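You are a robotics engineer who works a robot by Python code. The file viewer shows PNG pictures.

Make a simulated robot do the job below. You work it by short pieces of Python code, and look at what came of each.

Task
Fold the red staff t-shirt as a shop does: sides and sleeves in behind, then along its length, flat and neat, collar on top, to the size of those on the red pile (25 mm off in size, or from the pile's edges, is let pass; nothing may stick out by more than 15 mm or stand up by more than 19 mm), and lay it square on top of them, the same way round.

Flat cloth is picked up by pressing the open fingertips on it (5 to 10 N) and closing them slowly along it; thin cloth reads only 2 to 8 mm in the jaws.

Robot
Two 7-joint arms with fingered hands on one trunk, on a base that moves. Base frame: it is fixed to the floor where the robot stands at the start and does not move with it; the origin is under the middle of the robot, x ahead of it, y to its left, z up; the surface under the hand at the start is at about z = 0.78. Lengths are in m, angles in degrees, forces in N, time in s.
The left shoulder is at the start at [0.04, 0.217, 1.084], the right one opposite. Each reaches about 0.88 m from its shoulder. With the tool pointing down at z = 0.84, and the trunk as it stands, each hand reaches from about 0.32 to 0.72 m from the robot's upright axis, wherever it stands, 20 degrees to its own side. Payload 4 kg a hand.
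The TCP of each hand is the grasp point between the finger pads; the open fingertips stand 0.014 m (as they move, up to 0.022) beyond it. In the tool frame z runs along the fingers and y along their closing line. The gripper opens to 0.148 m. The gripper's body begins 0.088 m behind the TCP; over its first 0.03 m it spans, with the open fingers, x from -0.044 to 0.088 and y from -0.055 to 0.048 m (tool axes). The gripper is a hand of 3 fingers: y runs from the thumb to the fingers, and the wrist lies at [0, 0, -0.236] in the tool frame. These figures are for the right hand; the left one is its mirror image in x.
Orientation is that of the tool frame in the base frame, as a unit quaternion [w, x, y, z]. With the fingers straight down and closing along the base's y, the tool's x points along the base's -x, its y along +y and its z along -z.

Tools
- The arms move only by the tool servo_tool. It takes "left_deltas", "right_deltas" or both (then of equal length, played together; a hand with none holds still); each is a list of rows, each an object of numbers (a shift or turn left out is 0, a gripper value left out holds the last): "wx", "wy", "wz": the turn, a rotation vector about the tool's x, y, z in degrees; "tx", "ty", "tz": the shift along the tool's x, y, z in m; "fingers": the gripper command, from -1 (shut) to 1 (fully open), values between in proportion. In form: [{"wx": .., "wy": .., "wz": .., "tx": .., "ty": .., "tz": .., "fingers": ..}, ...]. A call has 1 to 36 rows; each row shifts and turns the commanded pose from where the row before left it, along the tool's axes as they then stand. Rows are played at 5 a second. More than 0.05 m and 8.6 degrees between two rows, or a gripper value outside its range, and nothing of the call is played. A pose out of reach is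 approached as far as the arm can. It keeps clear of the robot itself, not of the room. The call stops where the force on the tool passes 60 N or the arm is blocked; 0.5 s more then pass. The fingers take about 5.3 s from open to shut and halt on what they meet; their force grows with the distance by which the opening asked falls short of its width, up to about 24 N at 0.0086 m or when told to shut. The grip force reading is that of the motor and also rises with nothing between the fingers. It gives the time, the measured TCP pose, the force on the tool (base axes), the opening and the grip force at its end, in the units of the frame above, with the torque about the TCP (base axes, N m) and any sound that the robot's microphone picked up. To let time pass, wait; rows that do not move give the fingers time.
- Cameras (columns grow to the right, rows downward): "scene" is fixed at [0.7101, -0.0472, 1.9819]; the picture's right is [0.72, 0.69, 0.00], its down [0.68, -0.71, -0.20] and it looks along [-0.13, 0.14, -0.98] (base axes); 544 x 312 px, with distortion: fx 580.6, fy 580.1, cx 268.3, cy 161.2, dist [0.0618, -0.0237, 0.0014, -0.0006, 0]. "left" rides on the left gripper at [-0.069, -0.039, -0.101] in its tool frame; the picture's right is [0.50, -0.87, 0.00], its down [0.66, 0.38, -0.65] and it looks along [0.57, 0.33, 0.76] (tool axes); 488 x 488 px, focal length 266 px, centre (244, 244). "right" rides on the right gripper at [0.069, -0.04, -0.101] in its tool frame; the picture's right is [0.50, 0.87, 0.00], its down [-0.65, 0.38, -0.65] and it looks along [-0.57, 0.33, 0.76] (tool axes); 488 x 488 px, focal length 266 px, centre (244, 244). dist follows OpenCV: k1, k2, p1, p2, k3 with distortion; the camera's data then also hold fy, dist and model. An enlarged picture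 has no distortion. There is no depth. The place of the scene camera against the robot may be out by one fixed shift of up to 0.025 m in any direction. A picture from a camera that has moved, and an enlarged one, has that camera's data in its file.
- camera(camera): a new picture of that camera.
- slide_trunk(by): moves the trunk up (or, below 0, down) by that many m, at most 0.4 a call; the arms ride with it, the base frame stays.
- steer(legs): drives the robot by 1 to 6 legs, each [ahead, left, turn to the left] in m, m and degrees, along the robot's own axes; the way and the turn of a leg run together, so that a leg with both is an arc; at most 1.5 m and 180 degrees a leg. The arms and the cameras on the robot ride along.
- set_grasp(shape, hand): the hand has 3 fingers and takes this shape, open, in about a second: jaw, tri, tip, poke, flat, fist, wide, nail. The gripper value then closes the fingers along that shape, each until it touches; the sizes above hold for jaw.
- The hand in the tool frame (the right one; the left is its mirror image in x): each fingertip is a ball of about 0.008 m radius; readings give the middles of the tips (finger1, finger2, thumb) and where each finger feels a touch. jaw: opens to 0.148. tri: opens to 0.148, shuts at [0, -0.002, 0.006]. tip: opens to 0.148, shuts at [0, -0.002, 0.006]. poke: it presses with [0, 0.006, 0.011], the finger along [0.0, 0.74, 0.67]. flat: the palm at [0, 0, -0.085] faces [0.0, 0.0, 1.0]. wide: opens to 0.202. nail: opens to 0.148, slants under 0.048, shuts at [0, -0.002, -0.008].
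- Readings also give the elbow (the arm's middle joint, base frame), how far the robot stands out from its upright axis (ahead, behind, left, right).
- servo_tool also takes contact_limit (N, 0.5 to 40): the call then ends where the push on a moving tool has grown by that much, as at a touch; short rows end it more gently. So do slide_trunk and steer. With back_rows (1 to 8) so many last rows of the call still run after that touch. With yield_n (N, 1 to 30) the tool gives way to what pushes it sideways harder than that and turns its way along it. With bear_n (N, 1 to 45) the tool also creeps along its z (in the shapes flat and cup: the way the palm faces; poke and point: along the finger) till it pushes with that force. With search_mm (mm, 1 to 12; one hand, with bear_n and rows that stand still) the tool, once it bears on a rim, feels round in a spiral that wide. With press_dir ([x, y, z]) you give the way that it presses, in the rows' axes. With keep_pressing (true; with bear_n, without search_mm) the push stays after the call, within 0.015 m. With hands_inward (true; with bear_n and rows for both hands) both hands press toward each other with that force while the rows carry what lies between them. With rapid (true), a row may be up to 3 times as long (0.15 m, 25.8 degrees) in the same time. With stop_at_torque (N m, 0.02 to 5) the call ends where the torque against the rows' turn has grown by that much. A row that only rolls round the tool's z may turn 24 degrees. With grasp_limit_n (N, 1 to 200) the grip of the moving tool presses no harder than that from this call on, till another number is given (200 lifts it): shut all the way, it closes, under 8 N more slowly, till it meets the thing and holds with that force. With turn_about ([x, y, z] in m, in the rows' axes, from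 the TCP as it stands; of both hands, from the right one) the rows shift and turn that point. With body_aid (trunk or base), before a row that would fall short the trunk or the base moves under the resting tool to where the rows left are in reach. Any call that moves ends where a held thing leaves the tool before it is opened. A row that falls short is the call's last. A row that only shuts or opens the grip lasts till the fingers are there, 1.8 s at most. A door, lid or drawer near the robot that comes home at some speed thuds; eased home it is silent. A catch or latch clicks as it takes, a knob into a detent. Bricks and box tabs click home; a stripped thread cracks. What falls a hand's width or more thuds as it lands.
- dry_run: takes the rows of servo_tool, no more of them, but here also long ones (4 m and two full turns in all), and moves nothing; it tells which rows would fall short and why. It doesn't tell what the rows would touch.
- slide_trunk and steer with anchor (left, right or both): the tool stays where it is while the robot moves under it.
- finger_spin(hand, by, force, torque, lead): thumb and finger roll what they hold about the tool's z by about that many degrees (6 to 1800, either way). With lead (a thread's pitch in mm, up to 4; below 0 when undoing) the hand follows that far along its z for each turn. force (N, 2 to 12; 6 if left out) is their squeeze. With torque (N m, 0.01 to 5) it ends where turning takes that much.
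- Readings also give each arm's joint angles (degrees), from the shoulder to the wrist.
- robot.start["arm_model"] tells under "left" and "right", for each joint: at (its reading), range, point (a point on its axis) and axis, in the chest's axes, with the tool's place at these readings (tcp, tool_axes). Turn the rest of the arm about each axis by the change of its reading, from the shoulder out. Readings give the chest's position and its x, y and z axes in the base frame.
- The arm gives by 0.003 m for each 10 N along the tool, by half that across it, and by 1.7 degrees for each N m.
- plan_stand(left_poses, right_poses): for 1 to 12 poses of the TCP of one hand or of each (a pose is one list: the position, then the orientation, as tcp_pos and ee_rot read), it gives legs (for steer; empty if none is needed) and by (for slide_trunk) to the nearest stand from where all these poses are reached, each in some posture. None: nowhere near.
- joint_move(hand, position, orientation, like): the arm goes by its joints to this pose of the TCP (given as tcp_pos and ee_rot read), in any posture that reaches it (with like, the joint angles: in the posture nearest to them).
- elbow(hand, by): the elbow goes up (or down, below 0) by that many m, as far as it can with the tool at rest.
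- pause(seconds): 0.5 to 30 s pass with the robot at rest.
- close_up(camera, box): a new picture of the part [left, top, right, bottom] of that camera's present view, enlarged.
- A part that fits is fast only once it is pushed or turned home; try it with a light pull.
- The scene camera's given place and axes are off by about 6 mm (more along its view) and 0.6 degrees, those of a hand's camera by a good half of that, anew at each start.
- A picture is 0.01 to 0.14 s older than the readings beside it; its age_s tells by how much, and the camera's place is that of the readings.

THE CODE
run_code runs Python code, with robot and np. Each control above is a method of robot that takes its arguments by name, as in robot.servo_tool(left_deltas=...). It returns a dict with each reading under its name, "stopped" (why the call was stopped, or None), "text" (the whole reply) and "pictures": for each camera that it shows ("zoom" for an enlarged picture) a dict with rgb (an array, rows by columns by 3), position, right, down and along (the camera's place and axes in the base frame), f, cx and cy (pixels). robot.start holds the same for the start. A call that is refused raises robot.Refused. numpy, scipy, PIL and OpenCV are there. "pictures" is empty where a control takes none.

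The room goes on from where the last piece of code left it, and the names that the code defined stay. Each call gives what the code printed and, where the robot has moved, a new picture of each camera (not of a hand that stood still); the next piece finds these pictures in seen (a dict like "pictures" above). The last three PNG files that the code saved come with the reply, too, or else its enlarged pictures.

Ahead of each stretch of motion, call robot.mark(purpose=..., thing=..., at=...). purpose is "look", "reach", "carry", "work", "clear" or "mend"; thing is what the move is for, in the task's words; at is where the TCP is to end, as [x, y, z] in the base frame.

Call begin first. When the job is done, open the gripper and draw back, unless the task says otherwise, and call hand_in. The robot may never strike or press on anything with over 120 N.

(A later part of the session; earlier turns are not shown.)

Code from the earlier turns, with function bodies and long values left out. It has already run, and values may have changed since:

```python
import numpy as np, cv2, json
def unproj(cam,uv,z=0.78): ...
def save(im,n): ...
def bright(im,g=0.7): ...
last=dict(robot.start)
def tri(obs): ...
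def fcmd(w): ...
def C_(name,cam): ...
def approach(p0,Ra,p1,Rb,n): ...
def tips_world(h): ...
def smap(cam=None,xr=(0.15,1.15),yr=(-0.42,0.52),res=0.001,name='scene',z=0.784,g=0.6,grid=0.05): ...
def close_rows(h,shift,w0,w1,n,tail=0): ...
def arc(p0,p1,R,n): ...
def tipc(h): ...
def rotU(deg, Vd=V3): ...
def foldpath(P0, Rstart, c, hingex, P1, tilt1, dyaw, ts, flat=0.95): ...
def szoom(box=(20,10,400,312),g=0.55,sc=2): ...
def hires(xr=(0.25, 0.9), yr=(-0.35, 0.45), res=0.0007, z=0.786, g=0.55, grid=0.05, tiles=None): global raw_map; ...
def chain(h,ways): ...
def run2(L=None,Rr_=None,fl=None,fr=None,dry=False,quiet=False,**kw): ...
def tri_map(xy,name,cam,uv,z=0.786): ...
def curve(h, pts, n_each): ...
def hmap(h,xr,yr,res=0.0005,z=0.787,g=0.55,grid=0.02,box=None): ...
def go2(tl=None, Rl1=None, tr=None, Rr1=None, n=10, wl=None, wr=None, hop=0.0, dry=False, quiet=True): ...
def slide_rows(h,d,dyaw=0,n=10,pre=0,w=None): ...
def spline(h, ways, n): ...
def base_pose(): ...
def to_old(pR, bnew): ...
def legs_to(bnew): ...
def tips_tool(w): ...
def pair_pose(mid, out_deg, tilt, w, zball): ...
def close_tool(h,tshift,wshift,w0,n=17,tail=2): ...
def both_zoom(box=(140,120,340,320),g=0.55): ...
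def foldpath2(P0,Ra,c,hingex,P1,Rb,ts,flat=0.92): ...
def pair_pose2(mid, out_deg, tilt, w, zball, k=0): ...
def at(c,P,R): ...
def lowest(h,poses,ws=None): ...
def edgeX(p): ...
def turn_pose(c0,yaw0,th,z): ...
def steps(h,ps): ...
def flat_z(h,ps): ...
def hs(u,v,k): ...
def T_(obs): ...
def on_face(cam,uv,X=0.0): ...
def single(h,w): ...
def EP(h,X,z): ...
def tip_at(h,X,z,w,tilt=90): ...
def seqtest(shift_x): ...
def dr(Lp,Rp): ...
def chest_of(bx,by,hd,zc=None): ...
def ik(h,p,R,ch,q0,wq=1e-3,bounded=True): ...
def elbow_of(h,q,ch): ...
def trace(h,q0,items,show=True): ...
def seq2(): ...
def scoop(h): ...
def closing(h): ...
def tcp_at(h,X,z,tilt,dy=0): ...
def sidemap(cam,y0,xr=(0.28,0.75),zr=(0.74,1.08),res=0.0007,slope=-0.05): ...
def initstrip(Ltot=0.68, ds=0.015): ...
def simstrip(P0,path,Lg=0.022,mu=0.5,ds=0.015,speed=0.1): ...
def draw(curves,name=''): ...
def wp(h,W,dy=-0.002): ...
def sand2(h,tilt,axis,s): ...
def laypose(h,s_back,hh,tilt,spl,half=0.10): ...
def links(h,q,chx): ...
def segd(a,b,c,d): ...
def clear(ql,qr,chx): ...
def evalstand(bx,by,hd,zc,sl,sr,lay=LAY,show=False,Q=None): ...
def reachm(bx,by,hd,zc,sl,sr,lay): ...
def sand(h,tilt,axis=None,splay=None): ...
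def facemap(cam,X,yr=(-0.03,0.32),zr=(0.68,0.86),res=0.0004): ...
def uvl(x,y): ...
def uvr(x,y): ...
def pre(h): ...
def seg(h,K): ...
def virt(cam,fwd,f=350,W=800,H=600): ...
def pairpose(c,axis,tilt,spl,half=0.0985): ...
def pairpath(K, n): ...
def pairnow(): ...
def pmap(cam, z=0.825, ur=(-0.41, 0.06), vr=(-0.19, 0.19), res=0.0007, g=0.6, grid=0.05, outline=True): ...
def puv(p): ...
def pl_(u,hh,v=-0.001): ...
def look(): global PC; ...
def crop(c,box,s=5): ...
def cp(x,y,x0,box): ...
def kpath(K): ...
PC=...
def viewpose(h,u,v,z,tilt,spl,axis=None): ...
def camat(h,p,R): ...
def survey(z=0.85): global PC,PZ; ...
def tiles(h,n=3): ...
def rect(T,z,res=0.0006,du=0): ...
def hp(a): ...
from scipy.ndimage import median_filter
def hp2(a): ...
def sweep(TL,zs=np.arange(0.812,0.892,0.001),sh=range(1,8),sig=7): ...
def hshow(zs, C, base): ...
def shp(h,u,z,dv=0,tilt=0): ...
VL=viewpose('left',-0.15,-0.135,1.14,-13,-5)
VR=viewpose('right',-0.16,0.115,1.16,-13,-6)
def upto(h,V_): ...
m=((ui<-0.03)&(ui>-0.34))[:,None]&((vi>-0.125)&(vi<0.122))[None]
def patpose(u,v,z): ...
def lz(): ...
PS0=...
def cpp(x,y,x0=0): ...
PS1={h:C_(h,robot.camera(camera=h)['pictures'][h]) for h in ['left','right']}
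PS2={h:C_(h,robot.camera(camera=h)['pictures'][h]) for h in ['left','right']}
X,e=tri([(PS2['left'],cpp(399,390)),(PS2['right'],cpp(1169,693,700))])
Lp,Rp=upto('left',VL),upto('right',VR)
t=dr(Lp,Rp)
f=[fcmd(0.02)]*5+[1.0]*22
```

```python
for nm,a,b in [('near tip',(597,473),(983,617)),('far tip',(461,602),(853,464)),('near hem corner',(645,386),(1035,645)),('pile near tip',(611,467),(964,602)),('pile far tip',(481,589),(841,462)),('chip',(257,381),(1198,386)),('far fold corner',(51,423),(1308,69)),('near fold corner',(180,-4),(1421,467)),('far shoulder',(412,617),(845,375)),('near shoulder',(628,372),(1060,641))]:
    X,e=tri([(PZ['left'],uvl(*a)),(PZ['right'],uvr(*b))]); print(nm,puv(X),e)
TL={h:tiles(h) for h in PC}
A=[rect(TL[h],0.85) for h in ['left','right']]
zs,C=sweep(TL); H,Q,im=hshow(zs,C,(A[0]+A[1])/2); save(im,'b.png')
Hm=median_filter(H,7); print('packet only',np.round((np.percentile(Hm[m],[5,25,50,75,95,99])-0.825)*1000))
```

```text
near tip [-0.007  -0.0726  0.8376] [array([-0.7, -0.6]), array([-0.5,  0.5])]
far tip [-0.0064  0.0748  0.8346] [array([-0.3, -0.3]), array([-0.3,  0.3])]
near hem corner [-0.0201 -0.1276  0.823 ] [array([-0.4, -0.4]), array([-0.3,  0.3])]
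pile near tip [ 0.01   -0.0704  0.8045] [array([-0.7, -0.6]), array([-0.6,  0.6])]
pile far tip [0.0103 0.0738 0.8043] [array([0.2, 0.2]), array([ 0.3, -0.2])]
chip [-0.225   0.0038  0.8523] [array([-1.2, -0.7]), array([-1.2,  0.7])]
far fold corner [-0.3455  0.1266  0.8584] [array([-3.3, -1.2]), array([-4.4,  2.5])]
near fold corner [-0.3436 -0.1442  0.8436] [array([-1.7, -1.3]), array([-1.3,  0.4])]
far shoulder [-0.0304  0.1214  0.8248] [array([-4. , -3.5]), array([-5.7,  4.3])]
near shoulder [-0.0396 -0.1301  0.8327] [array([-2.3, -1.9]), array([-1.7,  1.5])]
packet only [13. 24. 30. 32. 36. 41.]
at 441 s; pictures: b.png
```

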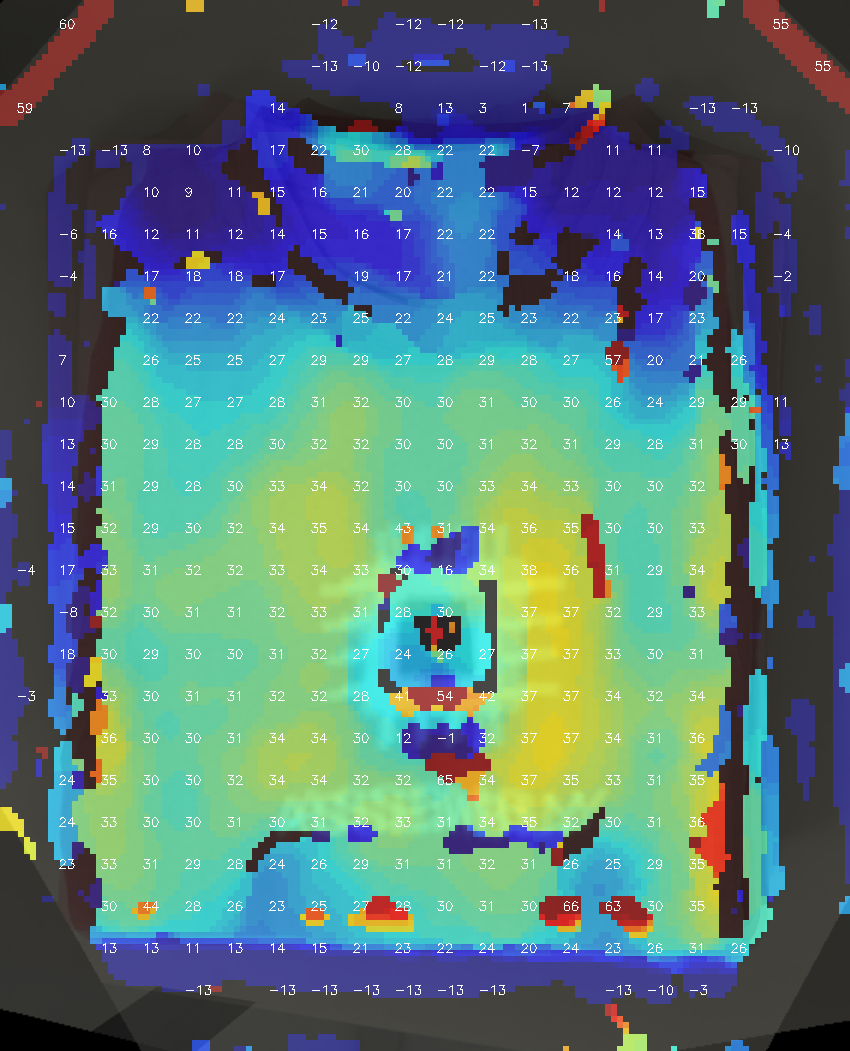

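```python
z1=robot.close_up(camera='left',box=[95,0,295,200])['pictures']['zoom']; z2=robot.close_up(camera='right',box=[215,35,405,225])['pictures']['zoom']
save(np.hstack([cv2.resize(bright(z['rgb'],0.5),None,fx=1.5,fy=1.5,interpolation=cv2.INTER_CUBIC) for z in (z1,z2)]),'a.png')
print(last['left_grip_width'],last['right_grip_width'],[round(float(tips_world(h)[:,2].min()),3) for h in ['left','right']])
```

```text
0.1458 0.1479 [1.12, 1.136]
at 441 s; pictures: a.png
```

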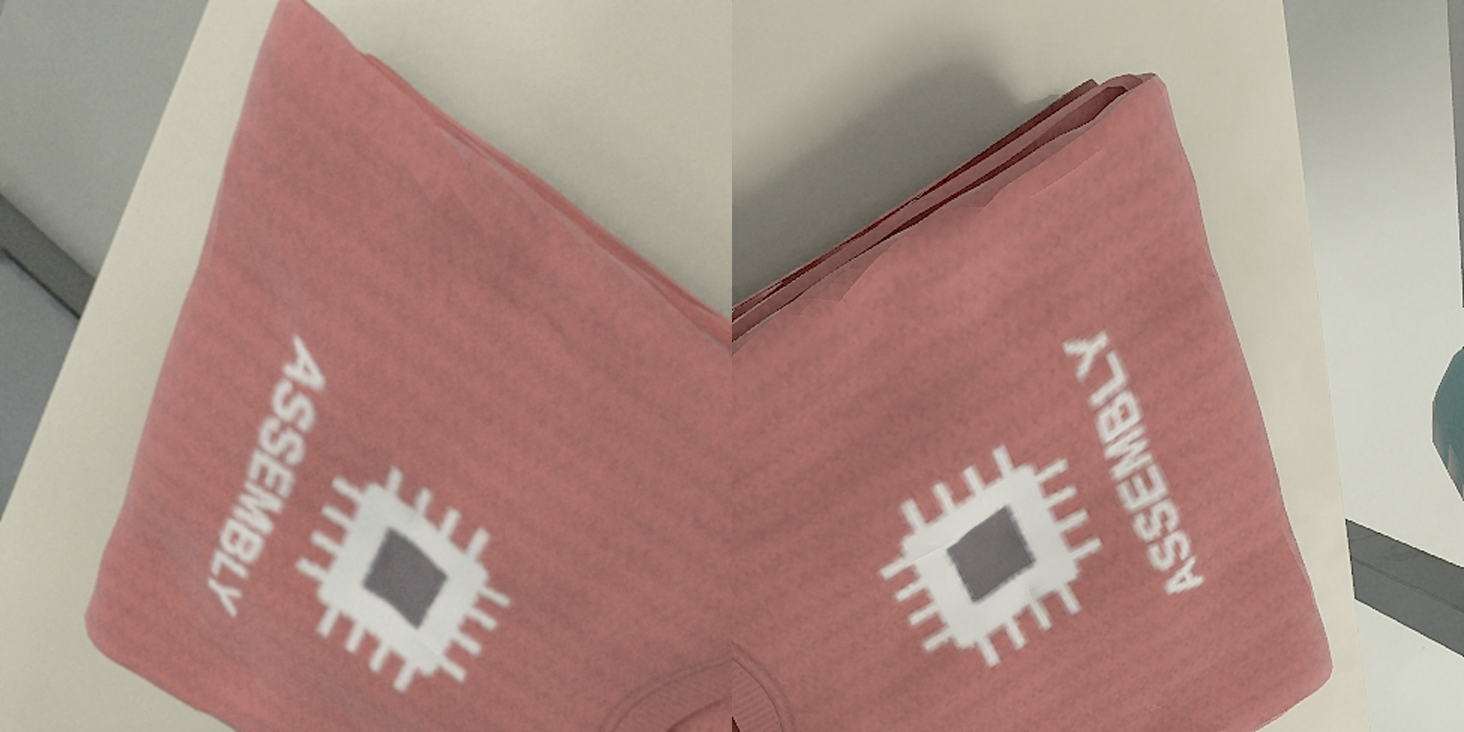

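Request:
hand_in()

```text
Handed in.
```

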